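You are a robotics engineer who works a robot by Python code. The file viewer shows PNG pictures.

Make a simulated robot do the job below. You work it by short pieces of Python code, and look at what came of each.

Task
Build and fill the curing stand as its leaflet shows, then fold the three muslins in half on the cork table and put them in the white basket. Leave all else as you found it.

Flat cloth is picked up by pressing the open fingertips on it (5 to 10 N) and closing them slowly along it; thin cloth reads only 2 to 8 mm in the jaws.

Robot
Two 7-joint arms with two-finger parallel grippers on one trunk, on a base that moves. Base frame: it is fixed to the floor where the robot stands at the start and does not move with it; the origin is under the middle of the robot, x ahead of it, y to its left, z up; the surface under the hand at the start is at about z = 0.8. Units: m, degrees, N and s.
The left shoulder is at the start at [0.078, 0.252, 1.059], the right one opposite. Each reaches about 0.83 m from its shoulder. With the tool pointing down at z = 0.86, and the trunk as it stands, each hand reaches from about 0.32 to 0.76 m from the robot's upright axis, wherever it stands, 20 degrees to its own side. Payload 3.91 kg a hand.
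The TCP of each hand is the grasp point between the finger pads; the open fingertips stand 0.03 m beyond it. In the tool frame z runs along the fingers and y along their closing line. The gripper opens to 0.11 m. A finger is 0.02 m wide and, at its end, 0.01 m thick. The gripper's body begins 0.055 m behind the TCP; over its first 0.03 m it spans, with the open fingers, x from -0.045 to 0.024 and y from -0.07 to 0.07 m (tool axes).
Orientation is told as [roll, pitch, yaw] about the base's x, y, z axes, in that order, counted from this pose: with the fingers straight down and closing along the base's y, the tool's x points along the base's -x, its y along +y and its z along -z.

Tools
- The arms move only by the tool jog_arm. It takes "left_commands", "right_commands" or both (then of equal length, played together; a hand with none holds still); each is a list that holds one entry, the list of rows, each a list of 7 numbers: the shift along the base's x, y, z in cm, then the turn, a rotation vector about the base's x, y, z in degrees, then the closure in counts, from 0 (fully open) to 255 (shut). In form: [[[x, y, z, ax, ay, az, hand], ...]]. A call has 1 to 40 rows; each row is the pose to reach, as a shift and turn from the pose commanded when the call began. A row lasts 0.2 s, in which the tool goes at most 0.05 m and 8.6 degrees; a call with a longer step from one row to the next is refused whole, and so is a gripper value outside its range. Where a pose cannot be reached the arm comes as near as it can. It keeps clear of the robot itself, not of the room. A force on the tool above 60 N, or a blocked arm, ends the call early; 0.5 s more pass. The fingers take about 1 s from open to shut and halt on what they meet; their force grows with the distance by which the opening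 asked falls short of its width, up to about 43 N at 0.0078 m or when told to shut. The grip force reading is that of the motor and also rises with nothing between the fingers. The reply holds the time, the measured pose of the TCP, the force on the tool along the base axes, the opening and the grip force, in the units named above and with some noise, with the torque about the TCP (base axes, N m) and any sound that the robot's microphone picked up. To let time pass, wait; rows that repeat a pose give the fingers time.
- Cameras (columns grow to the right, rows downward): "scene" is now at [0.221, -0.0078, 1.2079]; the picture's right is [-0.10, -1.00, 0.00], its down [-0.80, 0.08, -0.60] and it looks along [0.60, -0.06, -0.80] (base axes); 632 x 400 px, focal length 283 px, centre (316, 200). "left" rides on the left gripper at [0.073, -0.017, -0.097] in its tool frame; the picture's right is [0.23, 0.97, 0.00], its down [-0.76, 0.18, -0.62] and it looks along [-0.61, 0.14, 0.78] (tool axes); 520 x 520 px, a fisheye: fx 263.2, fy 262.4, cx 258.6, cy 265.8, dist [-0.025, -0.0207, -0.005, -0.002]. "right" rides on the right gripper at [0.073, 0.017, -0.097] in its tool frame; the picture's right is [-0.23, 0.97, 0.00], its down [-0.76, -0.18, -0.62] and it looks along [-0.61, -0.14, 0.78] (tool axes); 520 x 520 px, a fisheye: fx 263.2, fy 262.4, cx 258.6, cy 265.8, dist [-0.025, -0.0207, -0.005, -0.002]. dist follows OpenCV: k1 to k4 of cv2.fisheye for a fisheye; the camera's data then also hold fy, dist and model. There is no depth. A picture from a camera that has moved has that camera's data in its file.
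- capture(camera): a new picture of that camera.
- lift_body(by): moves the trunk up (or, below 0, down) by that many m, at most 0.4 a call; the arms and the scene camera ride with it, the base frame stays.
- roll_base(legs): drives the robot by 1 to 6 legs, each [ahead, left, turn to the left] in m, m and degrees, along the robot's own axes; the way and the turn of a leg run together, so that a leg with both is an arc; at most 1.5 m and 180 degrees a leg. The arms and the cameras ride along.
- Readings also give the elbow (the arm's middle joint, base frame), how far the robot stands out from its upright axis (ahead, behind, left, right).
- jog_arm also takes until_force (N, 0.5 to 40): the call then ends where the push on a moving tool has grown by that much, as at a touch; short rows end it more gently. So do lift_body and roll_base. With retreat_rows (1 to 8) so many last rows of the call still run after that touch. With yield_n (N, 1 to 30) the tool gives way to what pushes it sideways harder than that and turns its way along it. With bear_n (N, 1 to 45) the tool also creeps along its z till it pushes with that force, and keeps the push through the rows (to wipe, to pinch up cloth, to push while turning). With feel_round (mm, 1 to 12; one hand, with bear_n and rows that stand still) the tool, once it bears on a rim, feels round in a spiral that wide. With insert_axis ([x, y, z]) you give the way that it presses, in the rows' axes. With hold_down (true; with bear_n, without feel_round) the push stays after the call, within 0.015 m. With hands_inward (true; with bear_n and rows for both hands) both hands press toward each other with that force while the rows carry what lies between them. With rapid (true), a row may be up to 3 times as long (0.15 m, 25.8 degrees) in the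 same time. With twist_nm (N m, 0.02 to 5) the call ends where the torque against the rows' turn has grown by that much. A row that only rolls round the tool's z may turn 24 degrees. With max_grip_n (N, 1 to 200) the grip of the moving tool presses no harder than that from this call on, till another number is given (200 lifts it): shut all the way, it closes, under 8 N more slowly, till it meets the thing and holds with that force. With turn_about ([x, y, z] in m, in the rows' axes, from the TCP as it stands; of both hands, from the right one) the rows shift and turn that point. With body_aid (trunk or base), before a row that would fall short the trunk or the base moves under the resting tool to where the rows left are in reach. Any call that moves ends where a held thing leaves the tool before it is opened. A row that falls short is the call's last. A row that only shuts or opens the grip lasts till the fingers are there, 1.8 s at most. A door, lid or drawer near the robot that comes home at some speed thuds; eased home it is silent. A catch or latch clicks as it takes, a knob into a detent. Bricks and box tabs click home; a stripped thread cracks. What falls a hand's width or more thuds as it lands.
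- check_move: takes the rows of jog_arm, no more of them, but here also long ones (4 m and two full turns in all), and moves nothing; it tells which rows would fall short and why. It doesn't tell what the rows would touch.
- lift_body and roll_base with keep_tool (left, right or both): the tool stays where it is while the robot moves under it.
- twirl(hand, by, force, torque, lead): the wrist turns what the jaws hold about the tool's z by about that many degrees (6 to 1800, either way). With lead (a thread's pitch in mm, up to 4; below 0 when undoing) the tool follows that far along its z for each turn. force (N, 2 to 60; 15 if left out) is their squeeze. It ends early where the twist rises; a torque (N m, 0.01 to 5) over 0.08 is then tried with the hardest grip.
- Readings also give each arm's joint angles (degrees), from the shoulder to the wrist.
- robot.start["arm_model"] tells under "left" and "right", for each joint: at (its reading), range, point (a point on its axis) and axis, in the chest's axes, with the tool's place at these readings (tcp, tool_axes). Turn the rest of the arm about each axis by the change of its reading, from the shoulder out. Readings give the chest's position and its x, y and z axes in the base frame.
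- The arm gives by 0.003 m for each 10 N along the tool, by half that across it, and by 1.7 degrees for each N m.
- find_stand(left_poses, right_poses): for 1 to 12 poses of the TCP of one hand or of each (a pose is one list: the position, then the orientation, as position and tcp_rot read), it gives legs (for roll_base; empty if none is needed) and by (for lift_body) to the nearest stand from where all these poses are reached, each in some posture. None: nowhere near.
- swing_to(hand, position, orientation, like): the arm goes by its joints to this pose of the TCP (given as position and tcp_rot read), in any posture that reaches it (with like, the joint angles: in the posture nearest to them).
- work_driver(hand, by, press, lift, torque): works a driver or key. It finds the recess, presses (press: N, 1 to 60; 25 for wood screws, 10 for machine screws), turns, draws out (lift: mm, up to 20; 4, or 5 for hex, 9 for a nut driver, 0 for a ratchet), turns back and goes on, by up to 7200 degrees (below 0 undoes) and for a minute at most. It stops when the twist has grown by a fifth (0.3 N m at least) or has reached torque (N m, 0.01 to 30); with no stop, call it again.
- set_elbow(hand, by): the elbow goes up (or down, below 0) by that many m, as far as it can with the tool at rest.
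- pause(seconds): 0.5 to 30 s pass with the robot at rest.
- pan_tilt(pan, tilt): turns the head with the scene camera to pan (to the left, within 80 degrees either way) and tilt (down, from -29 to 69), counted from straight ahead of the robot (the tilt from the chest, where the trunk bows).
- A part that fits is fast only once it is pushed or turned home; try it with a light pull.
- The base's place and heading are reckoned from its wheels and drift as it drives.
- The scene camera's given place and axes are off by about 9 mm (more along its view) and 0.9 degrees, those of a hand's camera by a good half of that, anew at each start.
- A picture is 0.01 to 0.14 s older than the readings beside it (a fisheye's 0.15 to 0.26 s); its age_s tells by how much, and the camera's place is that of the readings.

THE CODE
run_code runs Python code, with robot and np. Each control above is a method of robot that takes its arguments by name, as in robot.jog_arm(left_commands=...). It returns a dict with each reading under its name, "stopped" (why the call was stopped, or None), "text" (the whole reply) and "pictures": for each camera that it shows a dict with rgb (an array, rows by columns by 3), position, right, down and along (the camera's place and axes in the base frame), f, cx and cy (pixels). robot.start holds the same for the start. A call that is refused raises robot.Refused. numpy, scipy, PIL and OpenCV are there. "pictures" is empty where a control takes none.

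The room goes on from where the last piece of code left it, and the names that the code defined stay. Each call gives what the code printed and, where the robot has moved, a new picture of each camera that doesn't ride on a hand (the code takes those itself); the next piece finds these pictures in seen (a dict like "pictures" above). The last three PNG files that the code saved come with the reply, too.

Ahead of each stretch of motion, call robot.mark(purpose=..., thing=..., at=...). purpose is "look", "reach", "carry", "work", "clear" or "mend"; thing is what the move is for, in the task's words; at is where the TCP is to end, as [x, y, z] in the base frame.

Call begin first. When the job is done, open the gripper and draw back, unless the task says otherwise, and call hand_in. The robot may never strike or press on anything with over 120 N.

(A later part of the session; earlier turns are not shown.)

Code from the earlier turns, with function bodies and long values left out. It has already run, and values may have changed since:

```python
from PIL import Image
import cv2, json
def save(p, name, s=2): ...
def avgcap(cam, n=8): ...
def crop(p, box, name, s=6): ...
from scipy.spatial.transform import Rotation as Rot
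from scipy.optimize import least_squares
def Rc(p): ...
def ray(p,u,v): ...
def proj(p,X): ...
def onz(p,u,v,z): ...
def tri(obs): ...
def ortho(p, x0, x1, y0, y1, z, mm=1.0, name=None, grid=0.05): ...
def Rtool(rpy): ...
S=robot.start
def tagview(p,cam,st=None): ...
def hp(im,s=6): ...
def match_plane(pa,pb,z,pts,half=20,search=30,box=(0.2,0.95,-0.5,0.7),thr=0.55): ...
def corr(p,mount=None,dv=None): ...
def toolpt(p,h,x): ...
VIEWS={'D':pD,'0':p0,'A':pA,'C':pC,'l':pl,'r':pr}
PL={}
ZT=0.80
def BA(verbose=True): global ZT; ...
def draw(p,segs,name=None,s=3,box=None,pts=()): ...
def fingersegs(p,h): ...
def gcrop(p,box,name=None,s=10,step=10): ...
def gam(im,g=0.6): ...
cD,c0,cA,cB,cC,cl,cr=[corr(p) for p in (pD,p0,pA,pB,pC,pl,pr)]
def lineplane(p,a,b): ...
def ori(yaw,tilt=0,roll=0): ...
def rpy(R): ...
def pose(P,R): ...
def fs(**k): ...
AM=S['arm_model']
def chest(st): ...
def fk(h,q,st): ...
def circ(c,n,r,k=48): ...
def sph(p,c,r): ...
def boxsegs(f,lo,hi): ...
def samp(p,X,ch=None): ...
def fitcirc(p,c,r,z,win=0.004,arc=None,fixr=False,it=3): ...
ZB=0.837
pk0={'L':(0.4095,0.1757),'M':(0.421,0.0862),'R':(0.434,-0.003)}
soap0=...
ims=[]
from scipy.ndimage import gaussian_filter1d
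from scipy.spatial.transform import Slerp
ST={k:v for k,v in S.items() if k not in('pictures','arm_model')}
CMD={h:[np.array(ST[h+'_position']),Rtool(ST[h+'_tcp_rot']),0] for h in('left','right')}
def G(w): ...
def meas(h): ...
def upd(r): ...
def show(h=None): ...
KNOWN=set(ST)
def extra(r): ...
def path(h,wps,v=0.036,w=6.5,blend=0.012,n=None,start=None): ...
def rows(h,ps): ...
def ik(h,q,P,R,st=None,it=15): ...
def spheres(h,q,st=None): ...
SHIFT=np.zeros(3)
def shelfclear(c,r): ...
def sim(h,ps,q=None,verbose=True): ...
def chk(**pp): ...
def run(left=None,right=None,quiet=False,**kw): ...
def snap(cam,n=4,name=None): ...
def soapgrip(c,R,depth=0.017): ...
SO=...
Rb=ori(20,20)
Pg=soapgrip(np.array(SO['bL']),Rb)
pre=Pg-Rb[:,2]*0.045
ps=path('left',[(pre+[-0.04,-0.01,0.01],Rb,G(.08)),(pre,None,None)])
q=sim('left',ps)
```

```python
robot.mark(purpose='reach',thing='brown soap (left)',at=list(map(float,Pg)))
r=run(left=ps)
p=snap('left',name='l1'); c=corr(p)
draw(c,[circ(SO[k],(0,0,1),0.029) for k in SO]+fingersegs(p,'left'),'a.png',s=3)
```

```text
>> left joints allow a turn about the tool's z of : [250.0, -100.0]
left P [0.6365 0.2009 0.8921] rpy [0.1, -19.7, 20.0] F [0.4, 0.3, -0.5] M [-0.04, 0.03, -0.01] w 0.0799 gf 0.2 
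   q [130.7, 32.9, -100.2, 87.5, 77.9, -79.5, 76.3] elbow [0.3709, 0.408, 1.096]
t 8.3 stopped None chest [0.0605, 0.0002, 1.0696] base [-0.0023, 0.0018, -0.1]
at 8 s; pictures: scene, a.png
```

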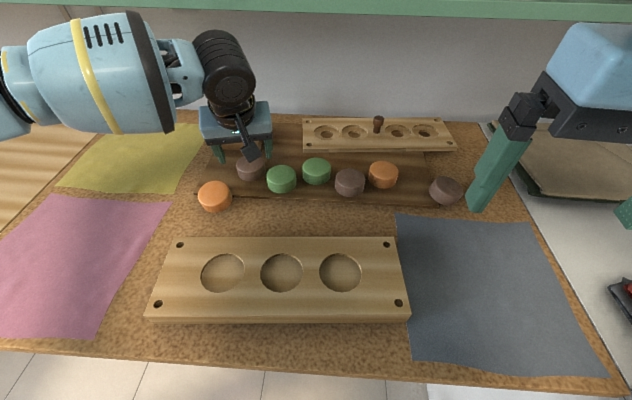

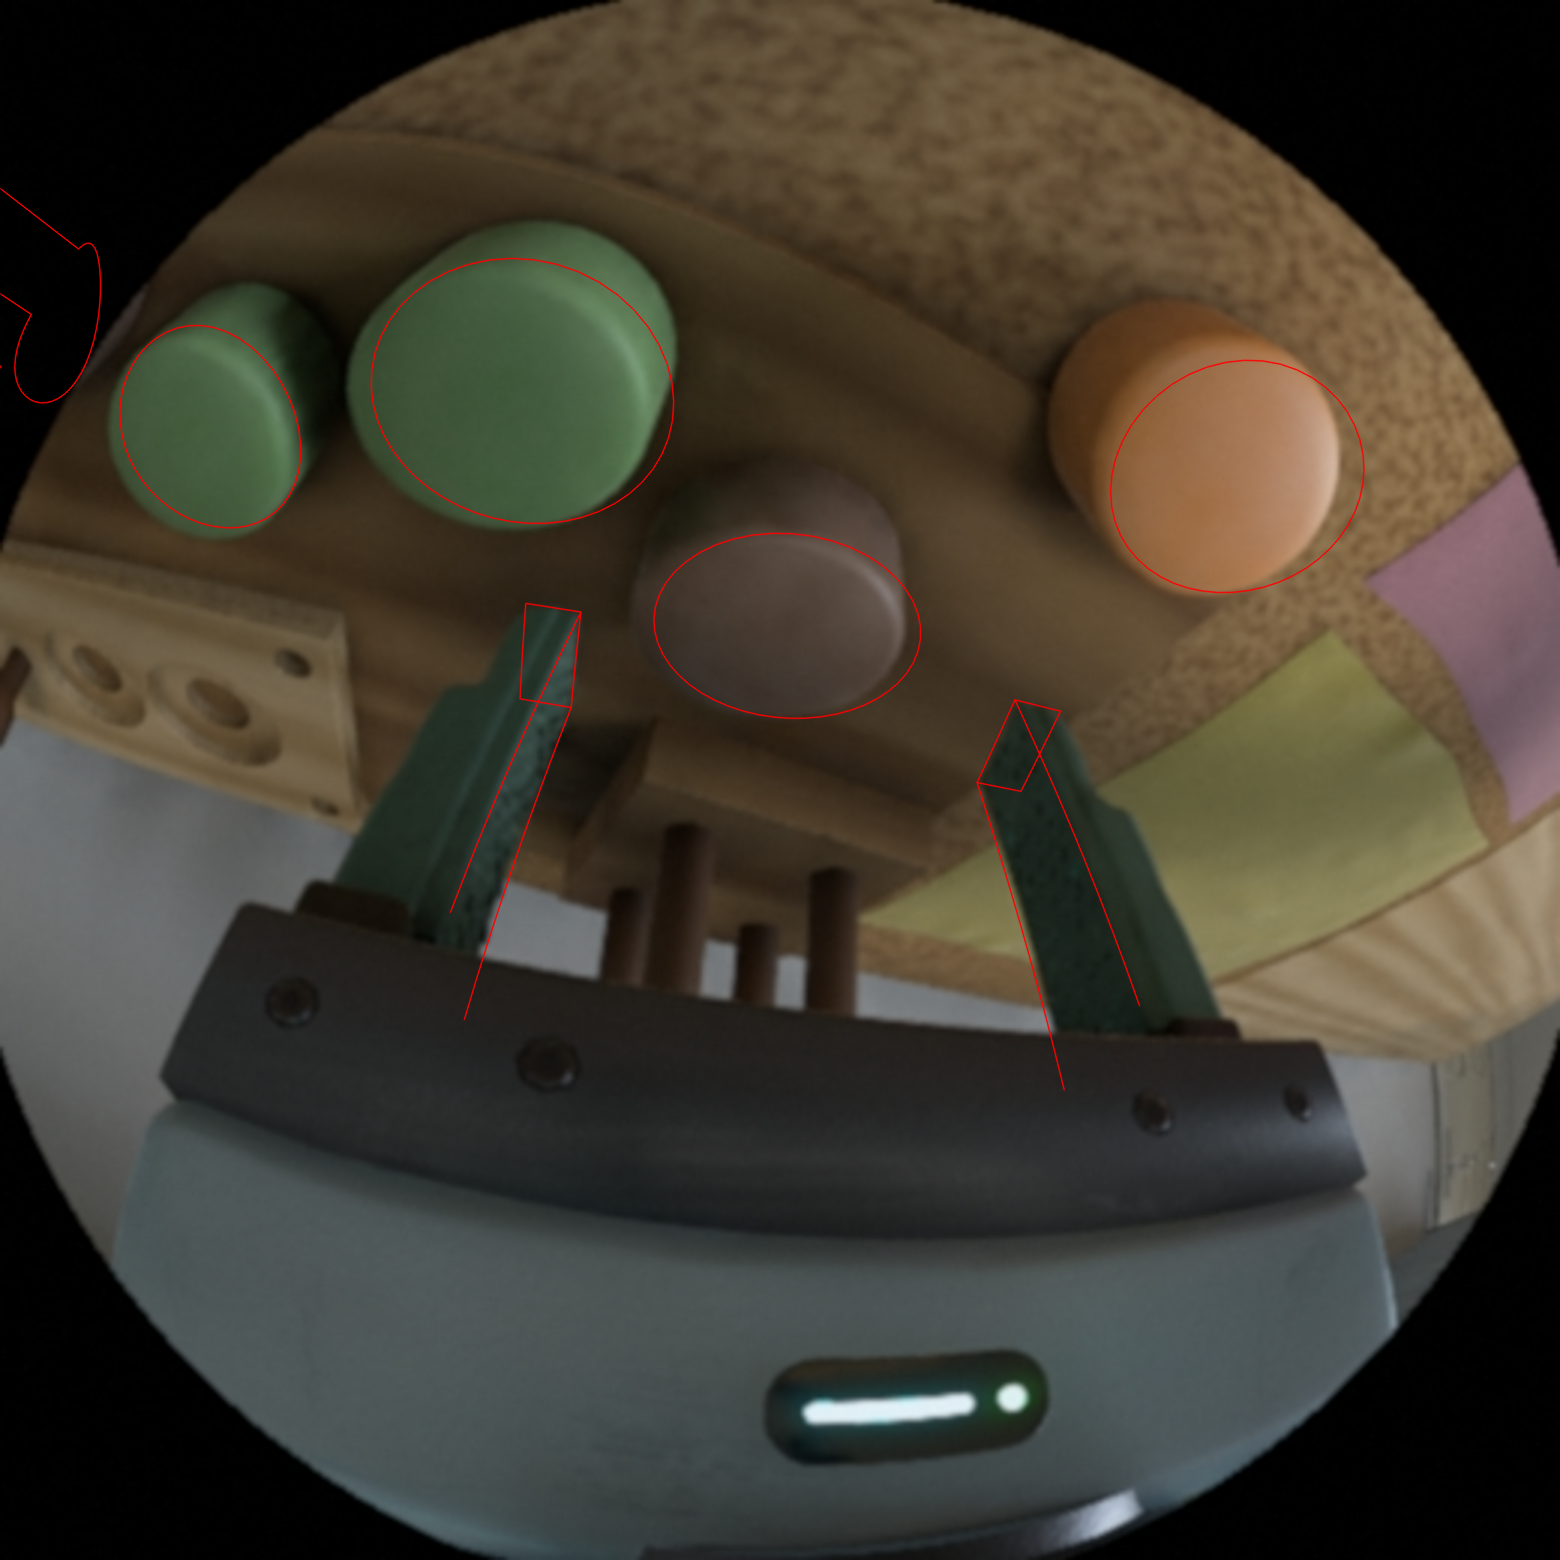

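```python
cork2=[(x,y) for x in np.arange(0.30,0.80,0.025) for y in np.arange(-0.32,0.36,0.025)]
bc=np.array([0.4208,0.0862]); byaw=np.radians(8.65); bu=np.array([np.cos(byaw),np.sin(byaw)]); bv=np.array([-np.sin(byaw),np.cos(byaw)])
def iscork(x,y):
    d=np.array([x,y])-bc; a,b=d@bu,d@bv
    if -0.08<a<0.10 and abs(b)<0.21: return False
    if x<0.322-0.075*y: return False
    if y<-0.078 and x<0.61: return False
    if x>0.58-0.07*y and -0.195<y<0.325: return False
    if y>0.335 or y<-0.31: return False
    if np.hypot(x-0.57,y-0.26)<0.05 or np.hypot(x-0.655,y+0.2)<0.05: return False
    return True
cork2=[(round(x,3),round(y,3)) for x,y in cork2 if iscork(x,y)]+[(round(x,3),0.32) for x in np.arange(0.32,0.58,0.025)]
def register(name,ref='D',thr=0.62,ba=True,search=14):
    p=VIEWS[name]; ms=match_plane(corr(VIEWS[ref]),corr(p),ZT,cork2,half=14,search=search,thr=thr)
    ms=[m for m in ms if m[4]<0.995 and (p['cam']=='scene' or np.hypot(m[3][0]-260,m[3][1]-262)<245)]
    if len(ms)<3: print('too few',len(ms)); return
    D=np.array([m[5] for m in ms]); med=np.median(D,0); ok=np.linalg.norm(D-med,axis=1)<5
    for m,o in zip(ms,ok):
        if o: PL.setdefault((ref,m[0],m[1],'t'),{ref:m[2]}); k=(ref,m[0],m[1],'t'); 
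        if o:
            # keep the track's reference pixel: shift the match by the small difference
            d=onz(corr(VIEWS[ref]),*PL[k][ref],ZT)-onz(corr(VIEWS[ref]),*m[2],ZT)
            PL[k][name]=proj(corr(p),onz(corr(p),*m[3],ZT)+d)
    print(name,'matches',ok.sum(),'median shift mm',med.round(1))
    if ba: BA()
register('l1')
c=corr(VIEWS['l1'])
for k in('bL','gL','gR'): print(k,fitcirc(c,SO[k],0.029,0.8335,arc=(-60,60)),fitcirc(c,SO[k],0.029,0.835))
def soapsegs(c,r=0.0295,h=0.029): return [circ(np.array(c)-[0,0,0.002],(0,0,1),r),circ(np.array(c)-[0,0,h-0.002],(0,0,1),r)]
draw(c,sum([soapsegs(SO[k]) for k in('bL','gL','gR','oL')],[]),'a.png',s=4,box=(20,50,480,280))
```

```text
l1 matches 8 median shift mm [ 1.  -4.7]
rms 0.32045504108083067 n 483 >3: 0 ZT 0.8001 0.0018
scene [  2.   -8.1 -14.2] [-0.15  0.49 -0.43] sd [0.8 1.2 0.9] [0.1  0.11 0.08]
left [-2.5 -2.9  5.1] [-0.06 -0.18  0.43] sd [0.7 0.7 1.1] [0.21 0.18 0.18]
right [-2.2 -2.8 -2.1] [ 0.43 -0.39  0.39] sd [0.8 0.7 1.1] [0.22 0.21 0.2 ]
  D [-0.  0.  0.] [-0.    0.01  0.01]
  0 [0.  0.1 0. ] [ 0.01 -0.02  0.01]
  A [-0.  -0.1 -0.1] [-0.03  0.03 -0.02]
  C [ 0.1 -0.1  0. ] [-0.03 -0.02 -0.01]
  l [-0.   1.9 -0.5] [ 0.12 -0.04 -0.05]
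  r [-1.2  1.  -1.3] [ 0.04  0.17 -0.25]
  l1 [-0.6  2.   0.7] [ 0.06  0.03 -0.11]
FL [0.4442 0.2608 0.8366]
NL [0.3477 0.2462 0.837 ]
FR [ 0.4951 -0.0748  0.8354]
NR [ 0.3981 -0.0894  0.8354]
bL (array([0.665 , 0.2096, 0.0276]), 0.4207129845649098) (array([0.661 , 0.2071, 0.0301]), 0.32797475072479404)
gL (array([0.6375, 0.134 , 0.0307]), 0.15241801258785148) (array([0.6363, 0.1343, 0.0304]), 0.20527939879386545)
gR (array([0.6762, 0.0655, 0.0282]), 0.20272603969382347) (array([0.6707, 0.0672, 0.0322]), 0.7733609429705709)
at 8 s; pictures: a.png
```

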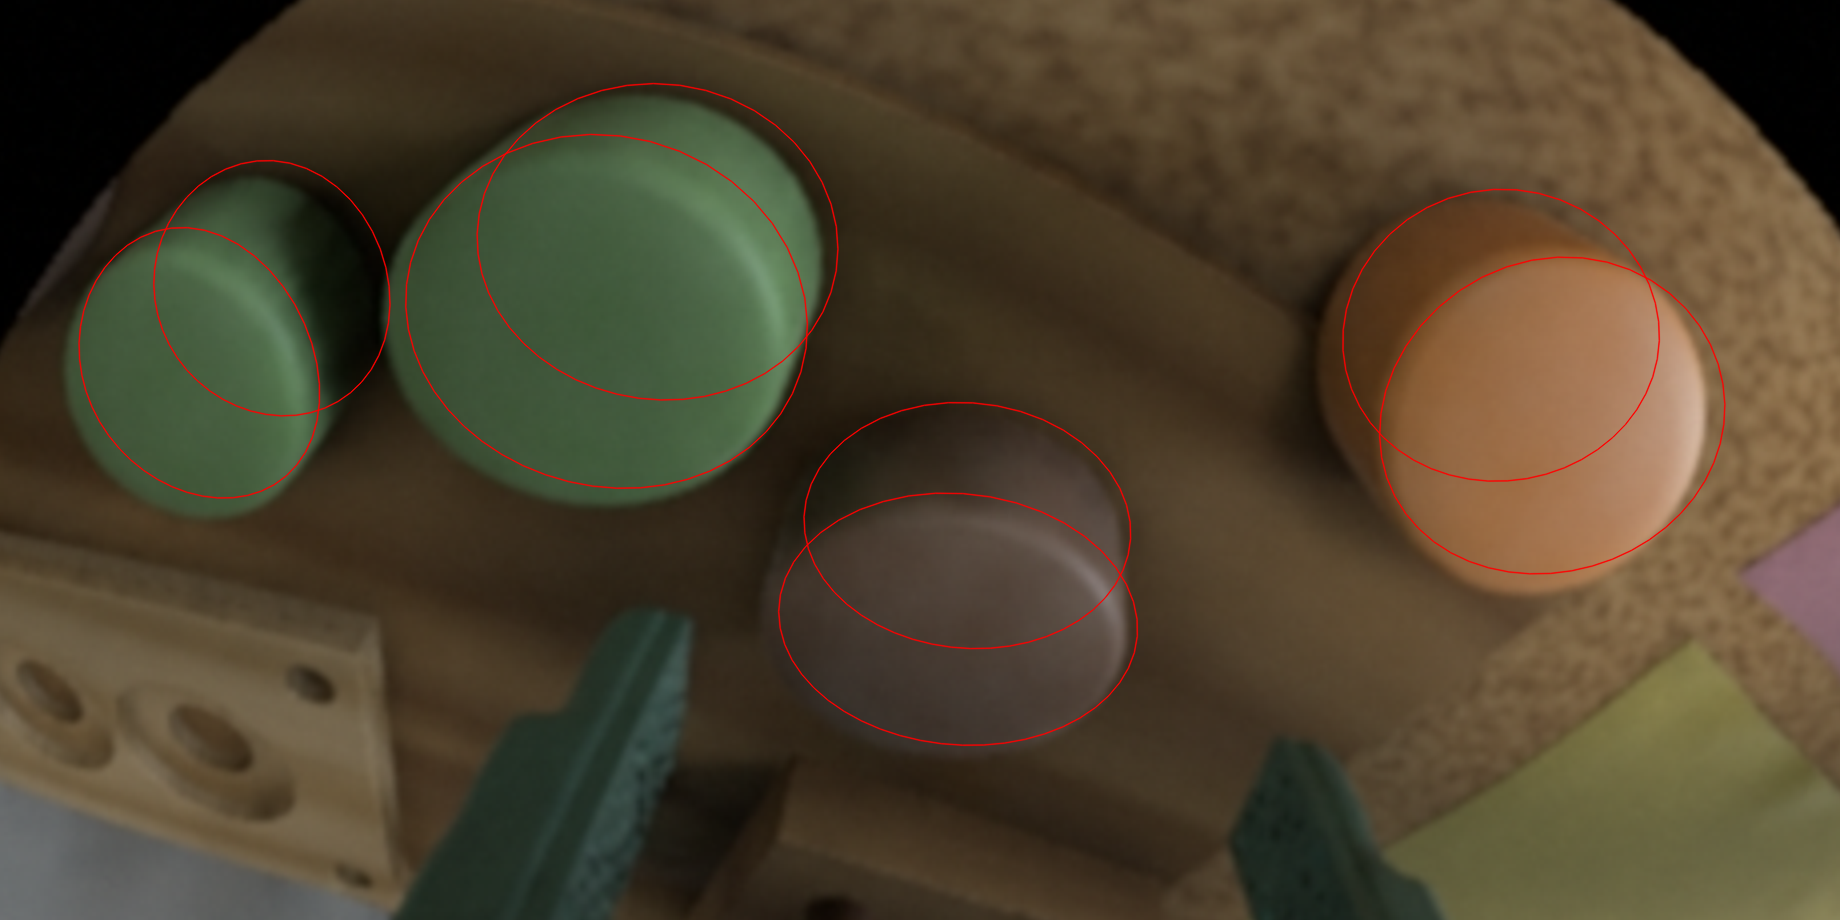

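```python
SO.update(bL=(0.6615,0.2072,0.835),gL=(0.6365,0.134,0.835),gR=(0.672,0.0655,0.835))
dvL=VIEWS['l1']['dv'][:3].copy()
Pg=soapgrip(np.array(SO['bL']),Rb)-dvL
robot.mark(purpose='reach',thing='brown soap (left)',at=list(map(float,Pg)))
ps=path('left',[(Pg,Rb,G(.078))],v=0.02); ps+=[(Pg,Rb,255)]
r=run(left=ps,max_grip_n=18)
p=snap('left'); c=corr(p); lb_hold=p
draw(c,soapsegs(np.array(SO['bL'])-dvL,0.03),'a.png',s=3)
```

```text
>> left joints allow a turn about the tool's z of : [240.0, -100.0]
left P [0.6544 0.2025 0.8485] rpy [-0.1, -19.8, 20.1] F [0.5, 0.1, -0.6] M [-0.02, 0.05, -0.01] w 0.0581 gf 15.3 
   q [126.7, 30.6, -102.2, 82.0, 75.8, -74.6, 74.9] elbow [0.3781, 0.3962, 1.075]
t 11.0 stopped None chest [0.0605, 0.0002, 1.0697] base [-0.0023, 0.0018, -0.1]
at 11 s; pictures: scene, a.png
```

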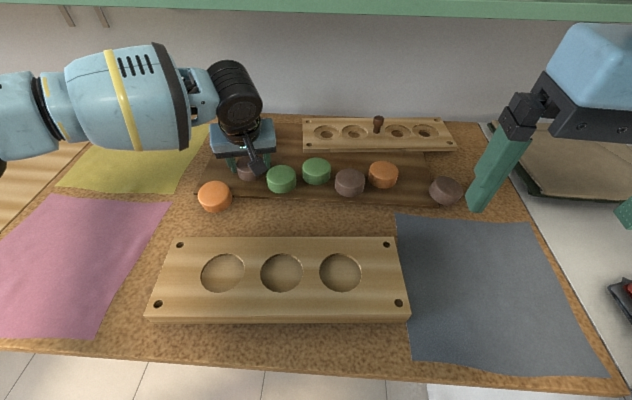

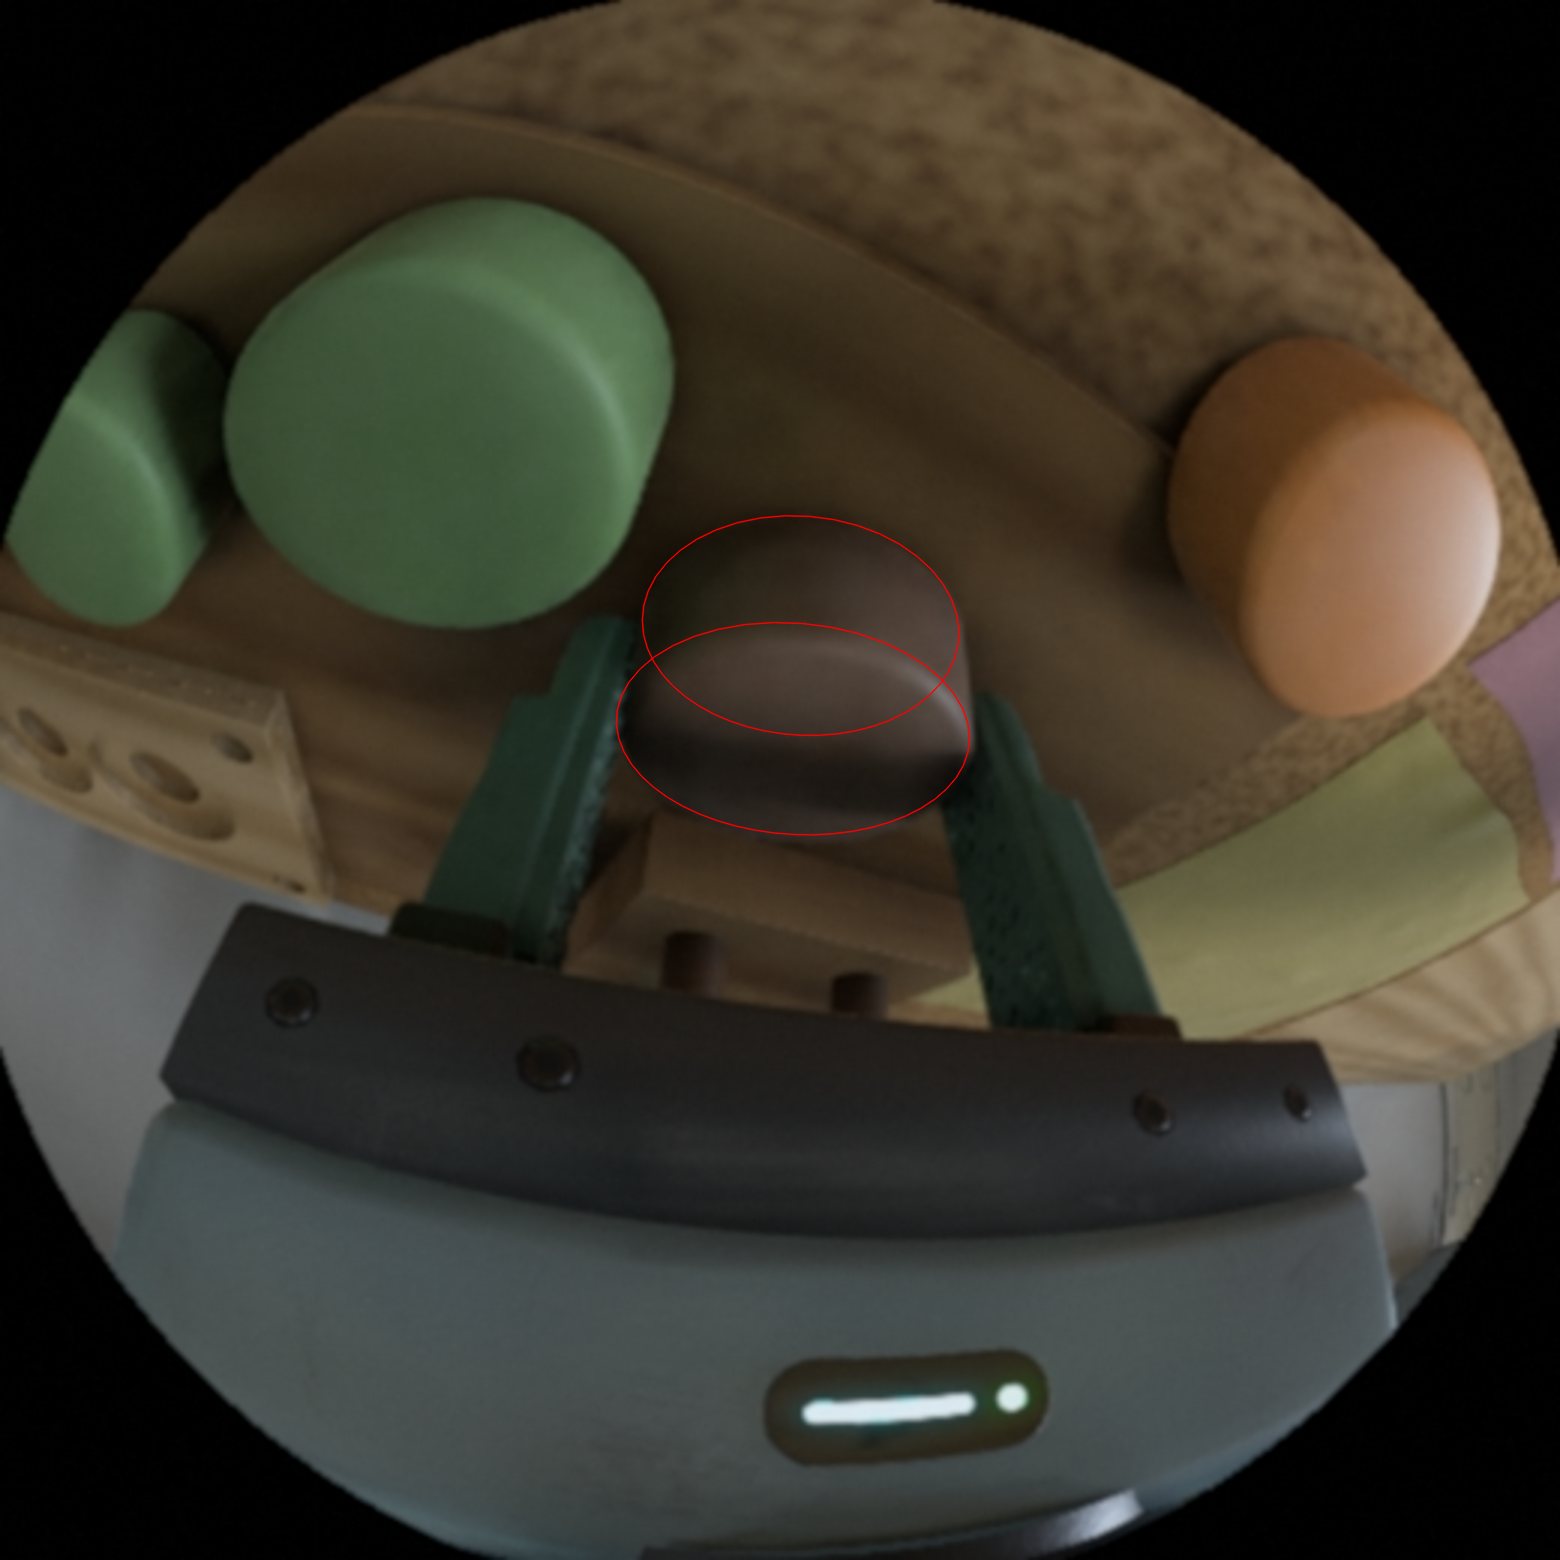

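```python
P,R=meas('left'); inh=R.T@(np.array(SO['bL'])-dvL+[0.0005,0,0]-P); print(inh)
PK={'L':np.array([0.4078,0.1746]),'M':np.array([0.4212,0.0858]),'R':np.array([0.4346,-0.003])}
Rp=ori(12,20)
Ph=np.array([*PK['L'],ZB+0.029+0.012])-dvL-Rp@inh
robot.mark(purpose='carry',thing='brown soap to the left pocket of the base',at=list(map(float,Ph-[0,0,0.02])))
ps=path('left',[(Pg+[-0.008,0,0.042],None,None,0.025),(Ph+[0.03,0,0.012],Rp,None),(Ph,None,None,0.02)])
sim('left',ps); r=run(left=ps)
p=snap('left',name='l2'); register('l2'); c=corr(p)
P,R=meas('left'); sc=P+R@inh+p['dv'][:3]; print(sc)
print(fitcirc(c,PK['L'],0.032,0.8365,arc=(110,250)),fitcirc(c,PK['M'],0.032,0.8365))
draw(c,soapsegs(sc,0.03)+[circ((*PK[k],0.8365),(0,0,1),0.032) for k in PK],'a.png',s=3)
```

```text
[-0.0033 -0.0002  0.0163]
left sim rows 12 shelf clearance (np.float64(0.041), 'wrist', 1) err 0.0001 q [ 135.   44. -101.  140.   75.  -88.  108.] elbow [0.331  0.4634 1.1111]
  >> left joints allow a turn about the tool's z of : [280.0, -70.0]
left P [0.3999 0.1712 0.8917] rpy [0.0, -20.0, 12.3] F [0.6, 0.6, -1.1] M [-0.08, 0.08, -0.02] w 0.0581 gf 16.0 
   q [135.9, 44.3, -100.9, 140.2, 75.8, -87.9, 108.7] elbow [0.331, 0.4631, 1.1119]
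t 13.9 stopped None chest [0.061, 0.0, 1.068] base [-0.0022, 0.0018, -0.1]
l2 matches 25 median shift mm [-0.2 -1.4]
rms 0.3090016548665029 n 589 >3: 0 ZT 0.8003 0.0016
scene [  2.2  -8.3 -14.3] [-0.17  0.49 -0.42] sd [0.7 1.1 0.8] [0.1  0.1  0.08]
left [-2.3 -3.1  5. ] [-0.15 -0.26  0.5 ] sd [0.6 0.6 1.1] [0.18 0.15 0.15]
right [-2.2 -2.8 -2.1] [ 0.43 -0.38  0.4 ] sd [0.8 0.7 1.1] [0.22 0.21 0.2 ]
  D [-0. -0.  0.] [-0.    0.01  0.01]
  0 [0.  0.1 0. ] [ 0.01 -0.02  0.01]
  A [-0.  -0.1 -0.1] [-0.03  0.04 -0.02]
  C [ 0.1 -0.1  0. ] [-0.03 -0.02 -0.01]
  l [-0.   1.7 -0.5] [0.12 0.01 0.04]
  r [-1.1  0.9 -1.3] [ 0.04  0.17 -0.25]
  l1 [-0.6  1.7  0.7] [ 0.05  0.04 -0.07]
  l2 [-0.4  0.9 -0.1] [ 0.08 -0.1  -0.18]
FL [0.4442 0.2606 0.8368]
NL [0.3478 0.246  0.8371]
FR [ 0.4951 -0.0749  0.8356]
NR [ 0.3982 -0.0895  0.8356]
[0.4081 0.1737 0.8775]
(array([0.4074, 0.174 , 0.0322]), 0.11192531643727244) (array([0.4208, 0.0858, 0.0322]), 0.2618741566683946)
at 14 s; pictures: scene, a.png
```

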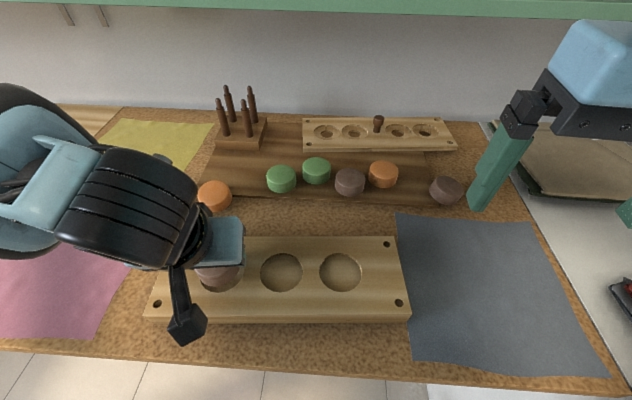

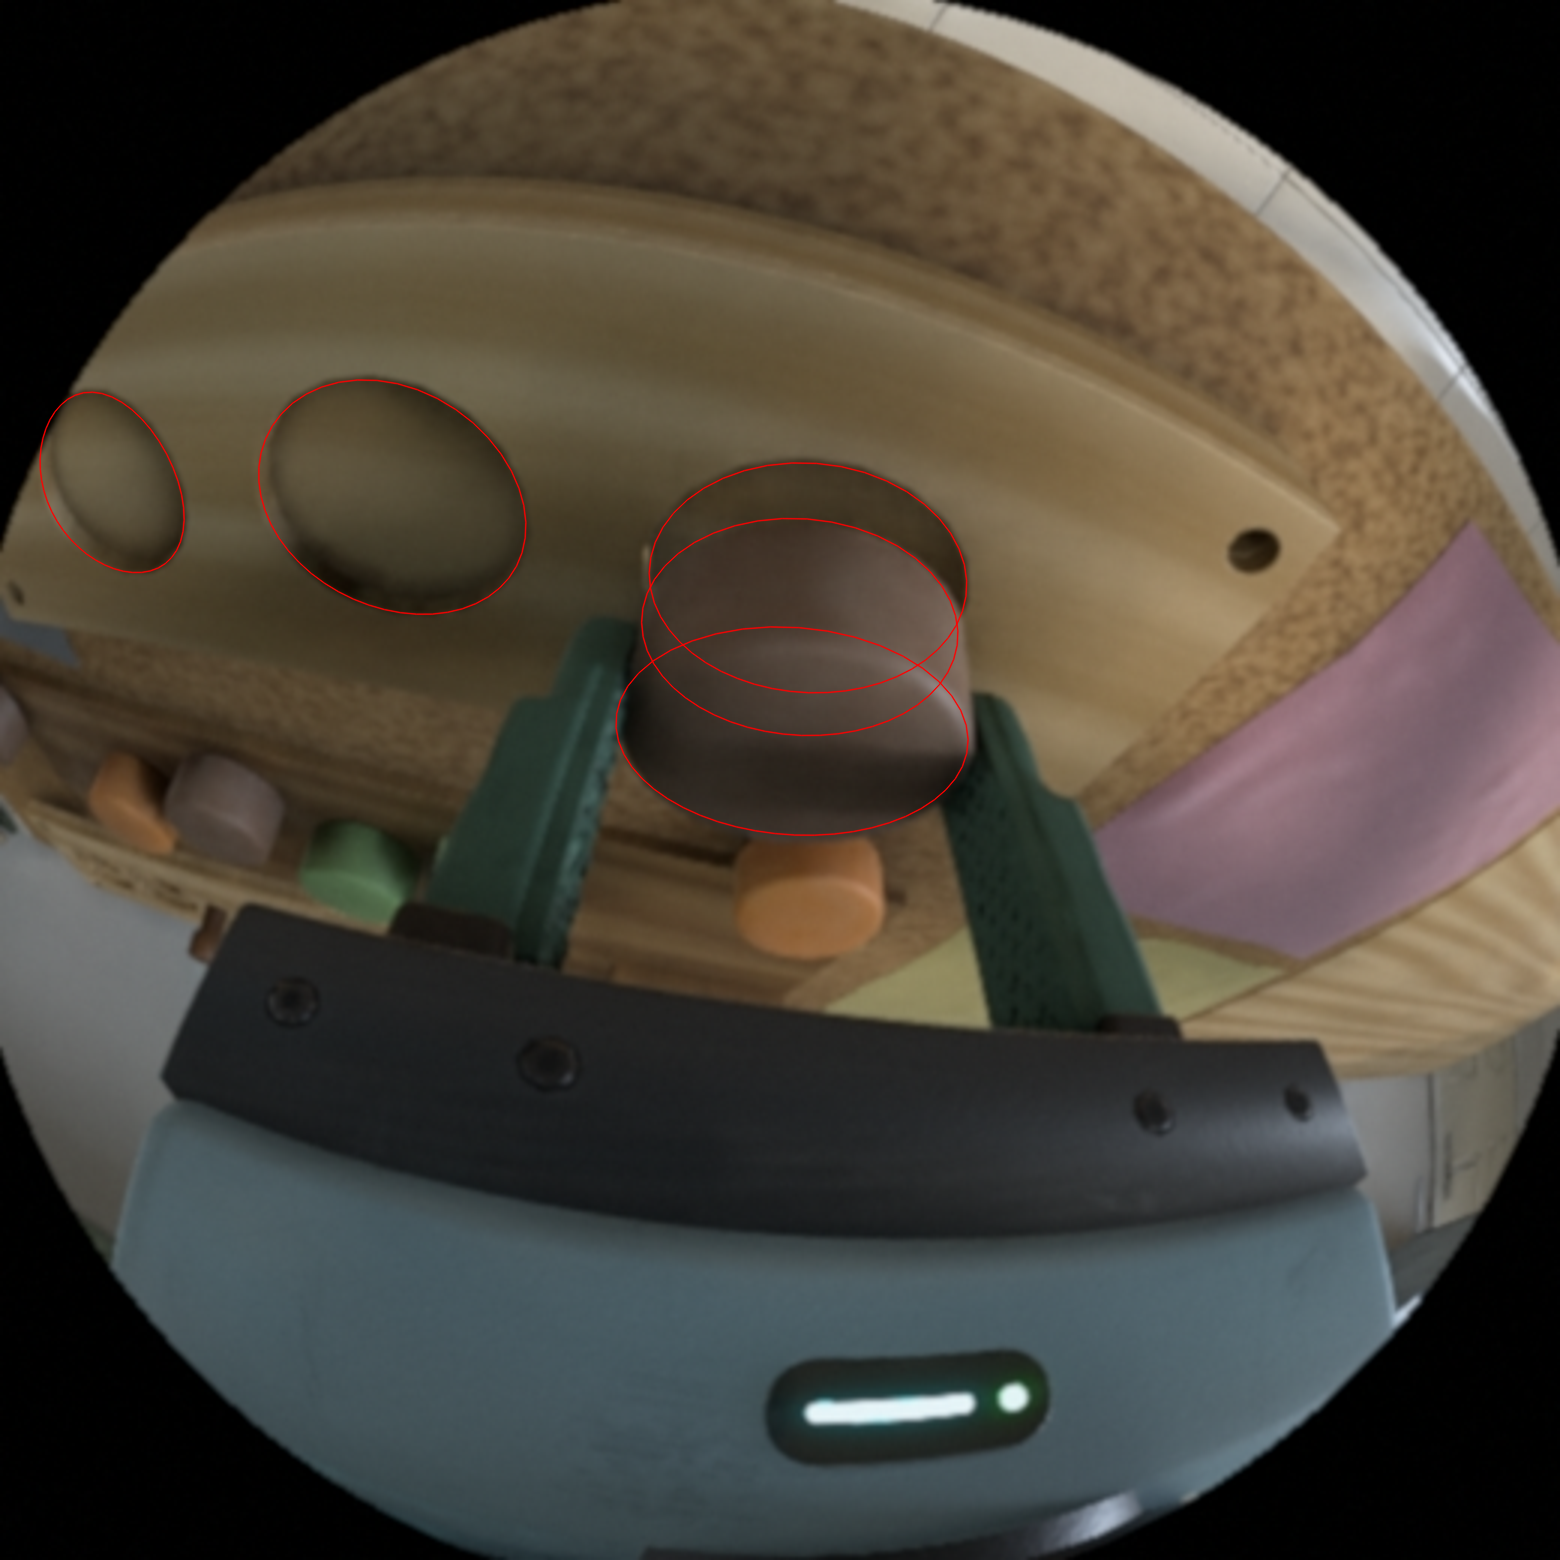

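```python
Pd=CMD['left'][0]+[-0.0012,0.0,0]
ps=[(Pd-[0,0,d],Rp,255) for d in np.arange(0.004,0.0285,0.004)]
r=run(left=ps,until_force=3)
P,R=meas('left'); print('soap top z',(P+R@inh)[2])
```

```text
>> left joints allow a turn about the tool's z of : [290.0, -70.0]
  >> stopped in row 7 (left hand) : the force on the tool changed by as much as was asked; the commanded pose now lies on the row's line, as far along as the tool got
left P [0.3987 0.1711 0.871 ] rpy [0.0, -20.0, 11.8] F [0.5, 0.2, 0.5] M [-0.01, 0.06, -0.02] w 0.0581 gf 15.5 
   q [133.0, 44.1, -102.7, 140.4, 71.6, -87.2, 109.3] elbow [0.334, 0.4631, 1.0979]
t 15.8 stopped stopped in row 7 (left hand): the force on the tool changed by as much as was asked; the commanded pose now lies on the row's line, as far along as the tool got chest [0.0609, 0.0, 1.068] base [-0.0022, 0.0018, -0.1]
soap top z 0.8568173477148072
at 16 s; pictures: scene
```

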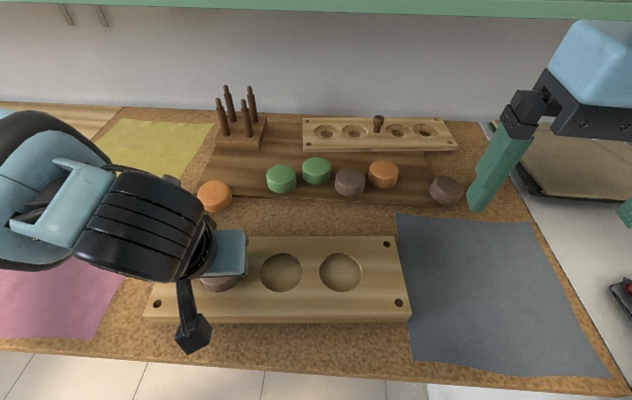

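```python
SO.update(bM=(0.647,-0.0065,0.835),oR=(0.681,-0.0755,0.835),bR=(0.652,-0.2025,0.834))
dvL=np.array([-0.0005,0.0013,0.0003]); dvR=np.array([-0.001,0.001,-0.001])
P0=CMD['left'][0].copy()
for yaw,t in((-70,0),(-70,15),(-65,20),(-62,28)):
    Rb=ori(yaw,t); Pg=soapgrip(np.array(SO['bM']),Rb)-dvL; pre=Pg+[-0.012,0.004,0.024]
    ps=path('left',[(P0+[0,0,0.04],Rp,G(.078)),(pre+[-0.06,0.02,0.015],Rb,None),(pre,None,None)],start=(P0,Rp,G(.075)))
    print(yaw,t); q=sim('left',ps); sim('left',[(Pg,Rb,0)],q)
Rr=ori(5,20); Pr=soapgrip(np.array(SO['bR']),Rr)-dvR; prer=Pr-Rr[:,2]*0.04
psr=path('right',[(prer+[-0.07,0,0.02],Rr,G(.085)),(prer,None,None)]); q=sim('right',psr); chk(right=psr)
sim('right',path('right',[(Pr,Rr,0),(Pr+[0,0,.04],Rr,0),((0.428,-0.004,0.88),ori(0,20),0)],start=psr[-1]),q)
```

```text
-70 0
left sim rows 18 shelf clearance (np.float64(0.019), 'wrist', 17) err 0.0002 q [126.  -3. -97.  45.  97. -87. -22.] elbow [0.4083 0.205  1.0721]
left sim rows 1 shelf clearance (np.float64(0.04), 'wrist', 0) err 0.0001 q [123.  -7. -97.  37.  96. -86. -26.] elbow [0.4045 0.182  1.0562]
-70 15
left sim rows 18 shelf clearance (np.float64(0.029), 'wrist', 17) err 0.0002 q [125.  10. -94.  64.  98. -73. -17.] elbow [0.4108 0.2784 1.0667]
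left sim rows 1 shelf clearance (np.float64(0.047), 'wrist', 0) err 0.0 q [122.   7. -94.  58.  97. -72. -20.] elbow [0.4117 0.2631 1.0526]
-65 20
left sim rows 17 shelf clearance (np.float64(0.039), 'wrist', 16) err 0.0002 q [124.  14. -94.  70.  96. -68. -10.] elbow [0.4083 0.3009 1.0645]
left sim rows 1 shelf clearance (np.float64(0.055), 'wrist', 0) err 0.0 q [122.  11. -94.  65.  95. -66. -13.] elbow [0.41   0.2872 1.0505]
-62 28
left sim rows 17 shelf clearance (np.float64(0.057), 'wrist', 16) err 0.0001 q [123.  19. -94.  78.  94. -58.  -4.] elbow [0.4023 0.3317 1.06  ]
left sim rows 1 shelf clearance (np.float64(0.071), 'wrist', 0) err 0.0 q [121.  17. -95.  73.  93. -57.  -7.] elbow [0.4049 0.3192 1.0458]
right sim rows 11 shelf clearance (np.float64(0.075), 'wrist', 10) err 0.0001 q [ 130.   38. -100.   91.  -99.   72. -130.] elbow [ 0.3553 -0.4351  1.0906]
check: every row is in reach
right sim rows 13 shelf clearance (np.float64(0.07), 'wrist', 2) err 0.0002 q [ 132.   14.  -99.  119. -104.   85.  -74.] elbow [ 0.4035 -0.306   1.1085]
at 16 s; pictures: scene
```

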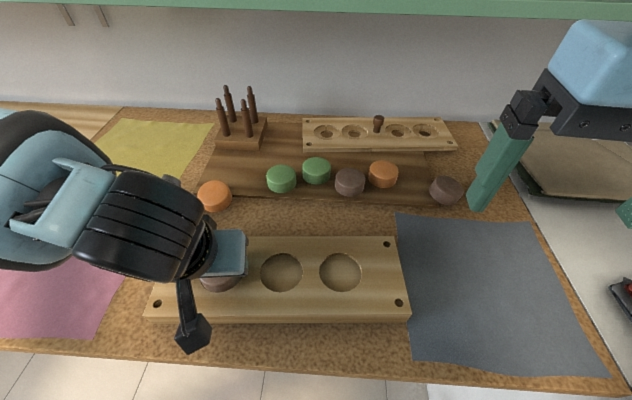

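```python
robot.mark(purpose='clear',thing='brown soap (left)',at=list(map(float,P0+[0,0,0.04])))
run(left=[(P0,CMD['left'][1],G(.076))],quiet=True)
Rb=ori(-68,22); Pg=soapgrip(np.array(SO['bM']),Rb)-dvL; pre=Pg+[-0.004,0.008,0.03]
robot.mark(purpose='reach',thing='brown soap (middle)',at=list(map(float,Pg)))
ps=path('left',[(P0+[0,0,0.045],Rp,G(.078),0.025),(pre+[-0.06,0.02,0.012],Rb,None),(pre,None,None)])
sim('left',ps); run(left=ps)
p=snap('left',name='l3'); register('l3'); c=corr(p)
for k in('bM','gR','oR'): print(k,fitcirc(c,SO[k],0.03,0.834,fixr=True))
draw(c,sum([soapsegs(SO[k],0.03) for k in('bM','gR','oR','bR')],[]),'a.png',s=3)
```

```text
>> left_mean force : [0.48, 0.08, 0.06]
  >> right_mean force : [-0.22, 0.05, -0.08]
  >> left joints allow a turn about the tool's z of : [290.0, -70.0]
left sim rows 18 shelf clearance (np.float64(0.031), 'wrist', 17) err 0.0002 q [124.  14. -93.  68.  98. -67. -15.] elbow [0.4077 0.3052 1.0633]
  >> left joints allow a turn about the tool's z of : [150.0, -190.0]
left P [0.6393 0.0083 0.8792] rpy [-0.1, -21.8, -67.5] F [0.8, -0.1, 0.6] M [0.03, 0.12, -0.04] w 0.0762 gf 0.0 
   q [123.6, 14.1, -92.4, 68.1, 97.3, -67.3, -14.8] elbow [0.4079, 0.304, 1.063]
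t 20.4 stopped None chest [0.0609, -0.0001, 1.0683] base [-0.0023, 0.0018, -0.1]
l3 matches 11 median shift mm [ 0.  -6.8]
rms 0.33405756408174536 n 623 >3: 0 ZT 0.8012 0.0014
scene [  2.5  -8.5 -14.5] [-0.18  0.53 -0.38] sd [0.7 1.1 0.8] [0.1  0.1  0.08]
left [-2.3 -3.1  4.3] [-0.12 -0.28  0.57] sd [0.6 0.6 1. ] [0.17 0.15 0.15]
right [-2.2 -2.8 -2.2] [ 0.44 -0.4   0.42] sd [0.8 0.7 1.1] [0.22 0.21 0.2 ]
  D [-0. -0.  0.] [-0.    0.01  0.02]
  0 [0.  0.1 0. ] [ 0.01 -0.02  0.02]
  A [-0.  -0.1 -0.1] [-0.04  0.03 -0.03]
  C [ 0.1 -0.1  0. ] [-0.04 -0.02 -0.01]
  l [ 0.3  0.9 -0.5] [ 0.09 -0.01  0.05]
  r [-1.4  0.6 -1.1] [ 0.04  0.18 -0.28]
  l1 [-0.5  1.1  0.8] [ 0.05  0.03 -0.07]
  l2 [0.1 0.5 0.3] [ 0.04 -0.14 -0.18]
  l3 [-0.5  4.3 -0.6] [ 0.11 -0.04 -0.02]
FL [0.444  0.2597 0.8376]
NL [0.3477 0.2453 0.838 ]
FR [ 0.4944 -0.0753  0.8365]
NR [ 0.3977 -0.0898  0.8365]
bM (array([ 0.6466, -0.0094,  0.03  ]), 0.5233113396940785)
gR (array([0.67  , 0.0654, 0.03  ]), 0.1731713904502564)
oR (array([ 0.6822, -0.0791,  0.03  ]), 0.7973230963306769)
at 20 s; pictures: scene, a.png
```

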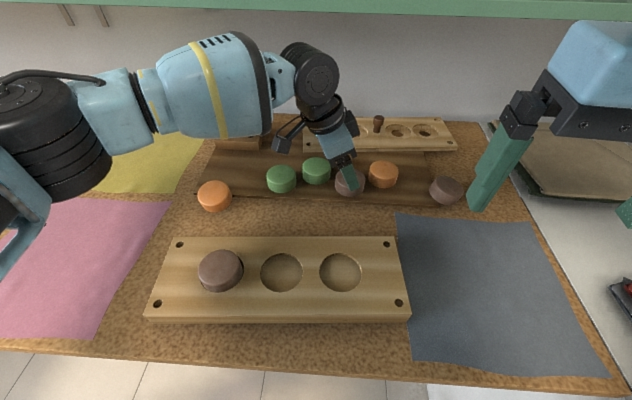

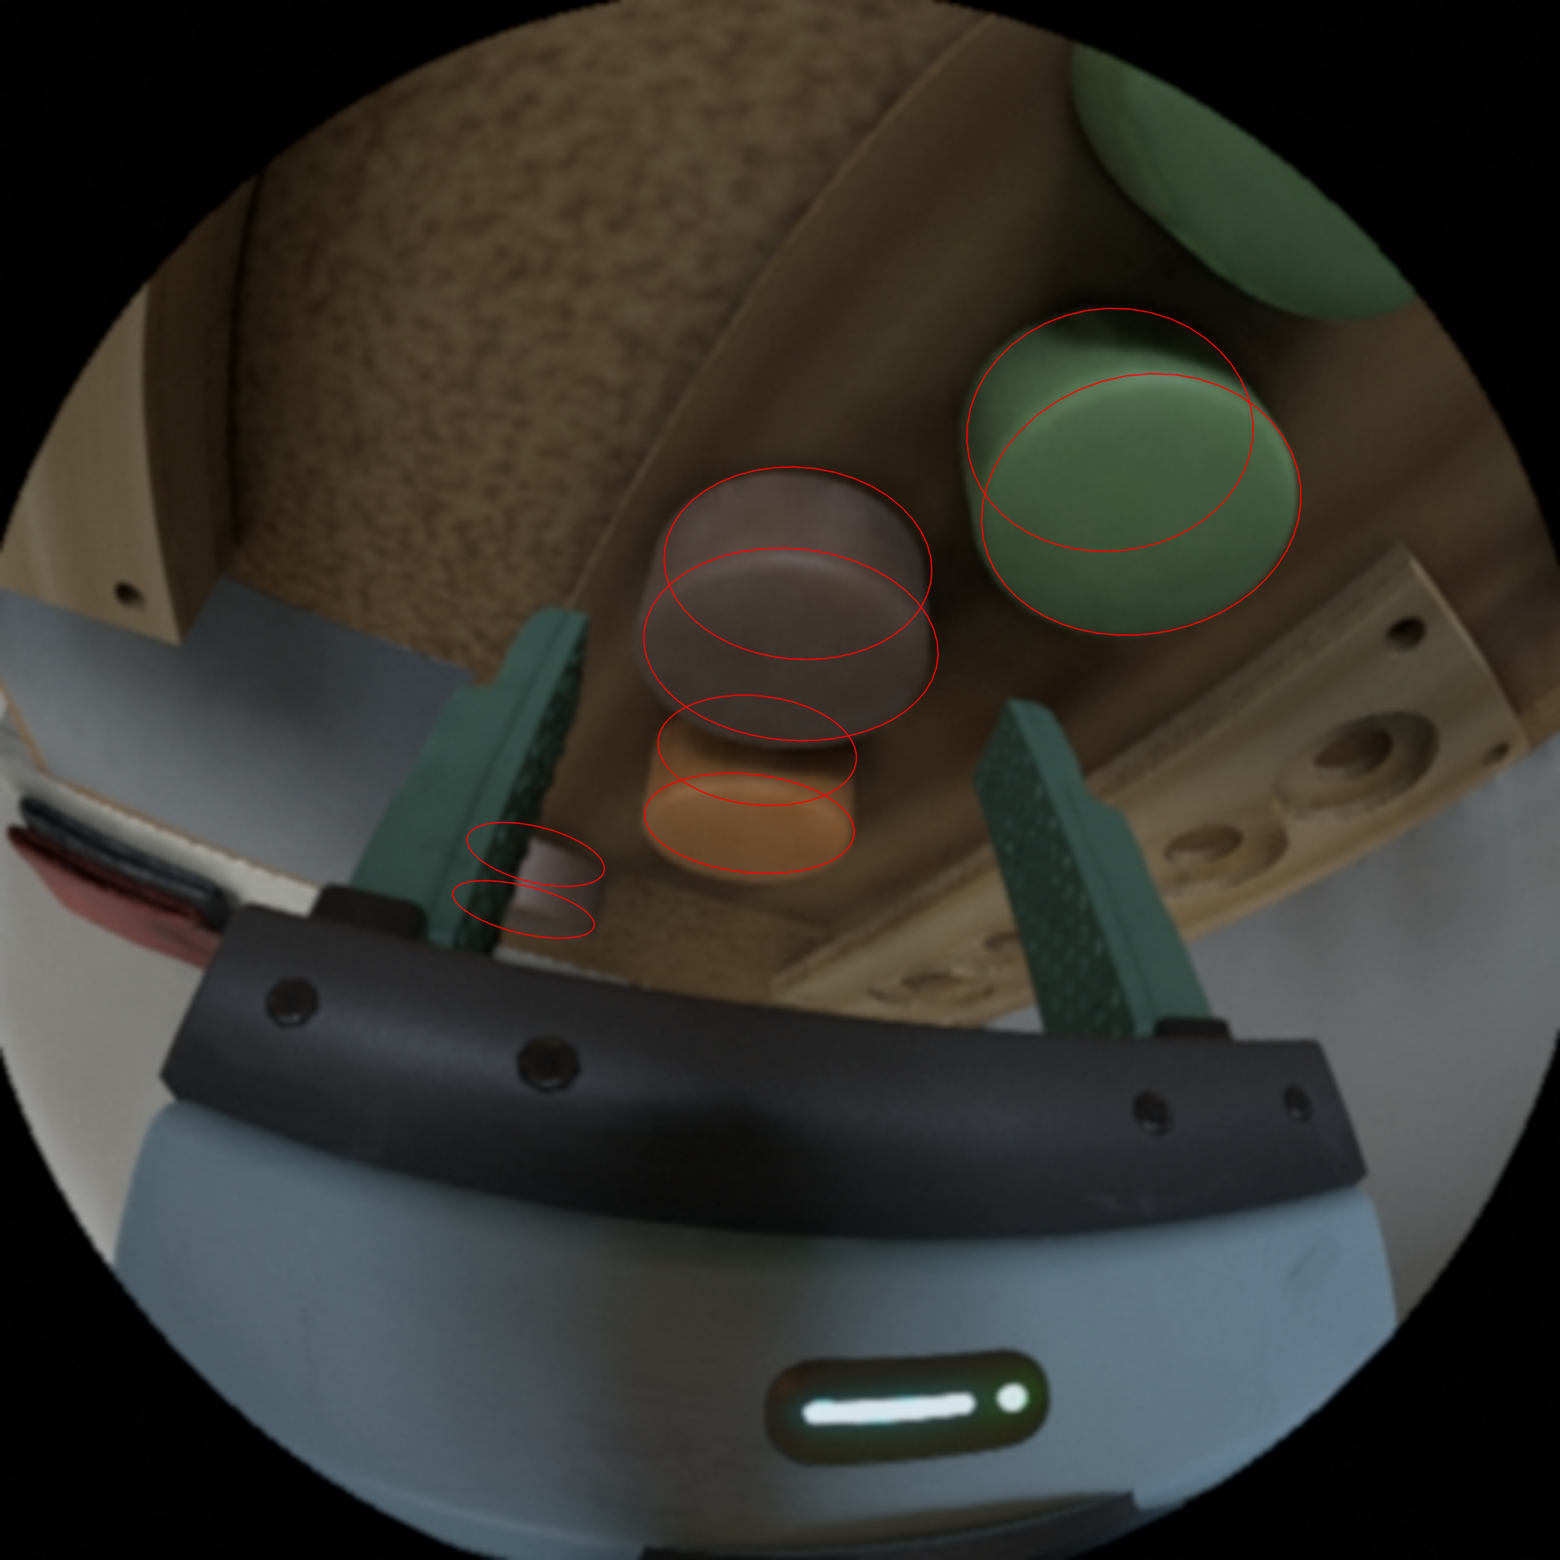

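```python
SO['bM']=(0.646,-0.0088,0.8355); dv=VIEWS['l3']['dv'][:3].copy()
Pg=soapgrip(np.array(SO['bM']),Rb,0.016)-dv
ps=path('left',[(Pg,Rb,G(.076))],v=0.02); ps+=[(Pg,Rb,255)]
run(left=ps,max_grip_n=18)
P,R=meas('left'); inh=R.T@(np.array(SO['bM'])-dv-P); inh[1]=0; print(inh)
assert 0.055<ST['left_grip_width']<0.062
Rp=ori(-55,22); dv2=np.array([0,0.002,0])
Ph=np.array([*PK['M'],ZB+0.029+0.012])-dv2-Rp@inh
robot.mark(purpose='carry',thing='brown soap to the middle pocket of the base',at=list(map(float,Ph-[0,0,0.02])))
ps=path('left',[(Pg+[-0.004,0,0.02],None,None,0.02),(Pg+[-0.08,0.02,0.05],None,None),(Ph+[0.02,-0.008,0.012],Rp,None),(Ph,None,None,0.02)])
sim('left',ps); r=run(left=ps)
p=snap('left',name='l4'); register('l4'); c=corr(p)
P,R=meas('left'); sc=P+R@inh+p['dv'][:3]; print(sc)
print(fitcirc(c,PK['M'],0.032,0.8372,arc=(55,195)))
draw(c,soapsegs(sc,0.03)+[circ((*PK[k],0.8372),(0,0,1),0.032) for k in PK],'a.png',s=3)
```

```text
>> left joints allow a turn about the tool's z of : [150.0, -190.0]
left P [ 0.643  -0.0045  0.8519] rpy [0.0, -21.8, -68.0] F [0.9, -0.1, 0.7] M [0.04, 0.14, -0.03] w 0.0577 gf 15.3 
   q [120.9, 11.5, -92.7, 64.9, 95.7, -65.5, -16.0] elbow [0.41, 0.289, 1.047]
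t 22.7 stopped None chest [0.0609, 0.0, 1.0683] base [-0.0023, 0.0018, -0.1]
[-0.0028  0.      0.0181]
left sim rows 11 shelf clearance (np.float64(0.042), 'wrist', 1) err 0.0 q [131.  43. -97. 132.  81. -67.  37.] elbow [0.3403 0.4556 1.0932]
  >> left joints allow a turn about the tool's z of : [210.0, -130.0]
left P [0.4156 0.0915 0.8935] rpy [0.1, -22.2, -54.8] F [1.2, 0.2, -0.1] M [0.01, 0.17, -0.05] w 0.0577 gf 16.0 
   q [130.3, 42.7, -96.3, 132.5, 80.1, -67.5, 37.8] elbow [0.34, 0.4561, 1.0919]
t 25.2 stopped None chest [0.0606, -0.0, 1.0699] base [-0.0022, 0.0018, -0.1]
l4 matches 23 median shift mm [-3.2 -0.6]
rms 0.3337240953374172 n 709 >3: 0 ZT 0.8012 0.0013
scene [  2.7  -8.4 -14.4] [-0.2   0.52 -0.37] sd [0.7 1.  0.8] [0.09 0.1  0.08]
left [-2.1 -3.   4.2] [-0.11 -0.31  0.6 ] sd [0.6 0.6 1. ] [0.14 0.13 0.13]
right [-2.2 -2.8 -2.1] [ 0.45 -0.39  0.43] sd [0.8 0.7 1.1] [0.22 0.21 0.2 ]
  D [-0. -0.  0.] [0.   0.01 0.02]
  0 [0.  0.1 0. ] [ 0.01 -0.02  0.02]
  A [-0.  -0.1 -0.1] [-0.03  0.04 -0.03]
  C [ 0.1 -0.1  0. ] [-0.04 -0.02 -0.02]
  l [ 0.2  0.7 -0.8] [ 0.09 -0.01  0.08]
  r [-1.6  0.6 -1.3] [ 0.05  0.18 -0.28]
  l1 [-0.6  1.2  0.6] [ 0.02  0.02 -0.04]
  l2 [-0.   0.3  0.1] [ 0.05 -0.15 -0.15]
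  l3 [-1.   4.  -0.7] [ 0.1  -0.05 -0.03]
  l4 [1.7 0.9 1. ] [ 0.04 -0.03 -0.08]
FL [0.4439 0.2596 0.8376]
NL [0.3476 0.2452 0.838 ]
FR [ 0.4942 -0.0753  0.8365]
NR [ 0.3975 -0.0899  0.8365]
[0.4227 0.0847 0.8787]
(array([0.4203, 0.0856, 0.0317]), 0.1473081870313863)
at 25 s; pictures: scene, a.png
```

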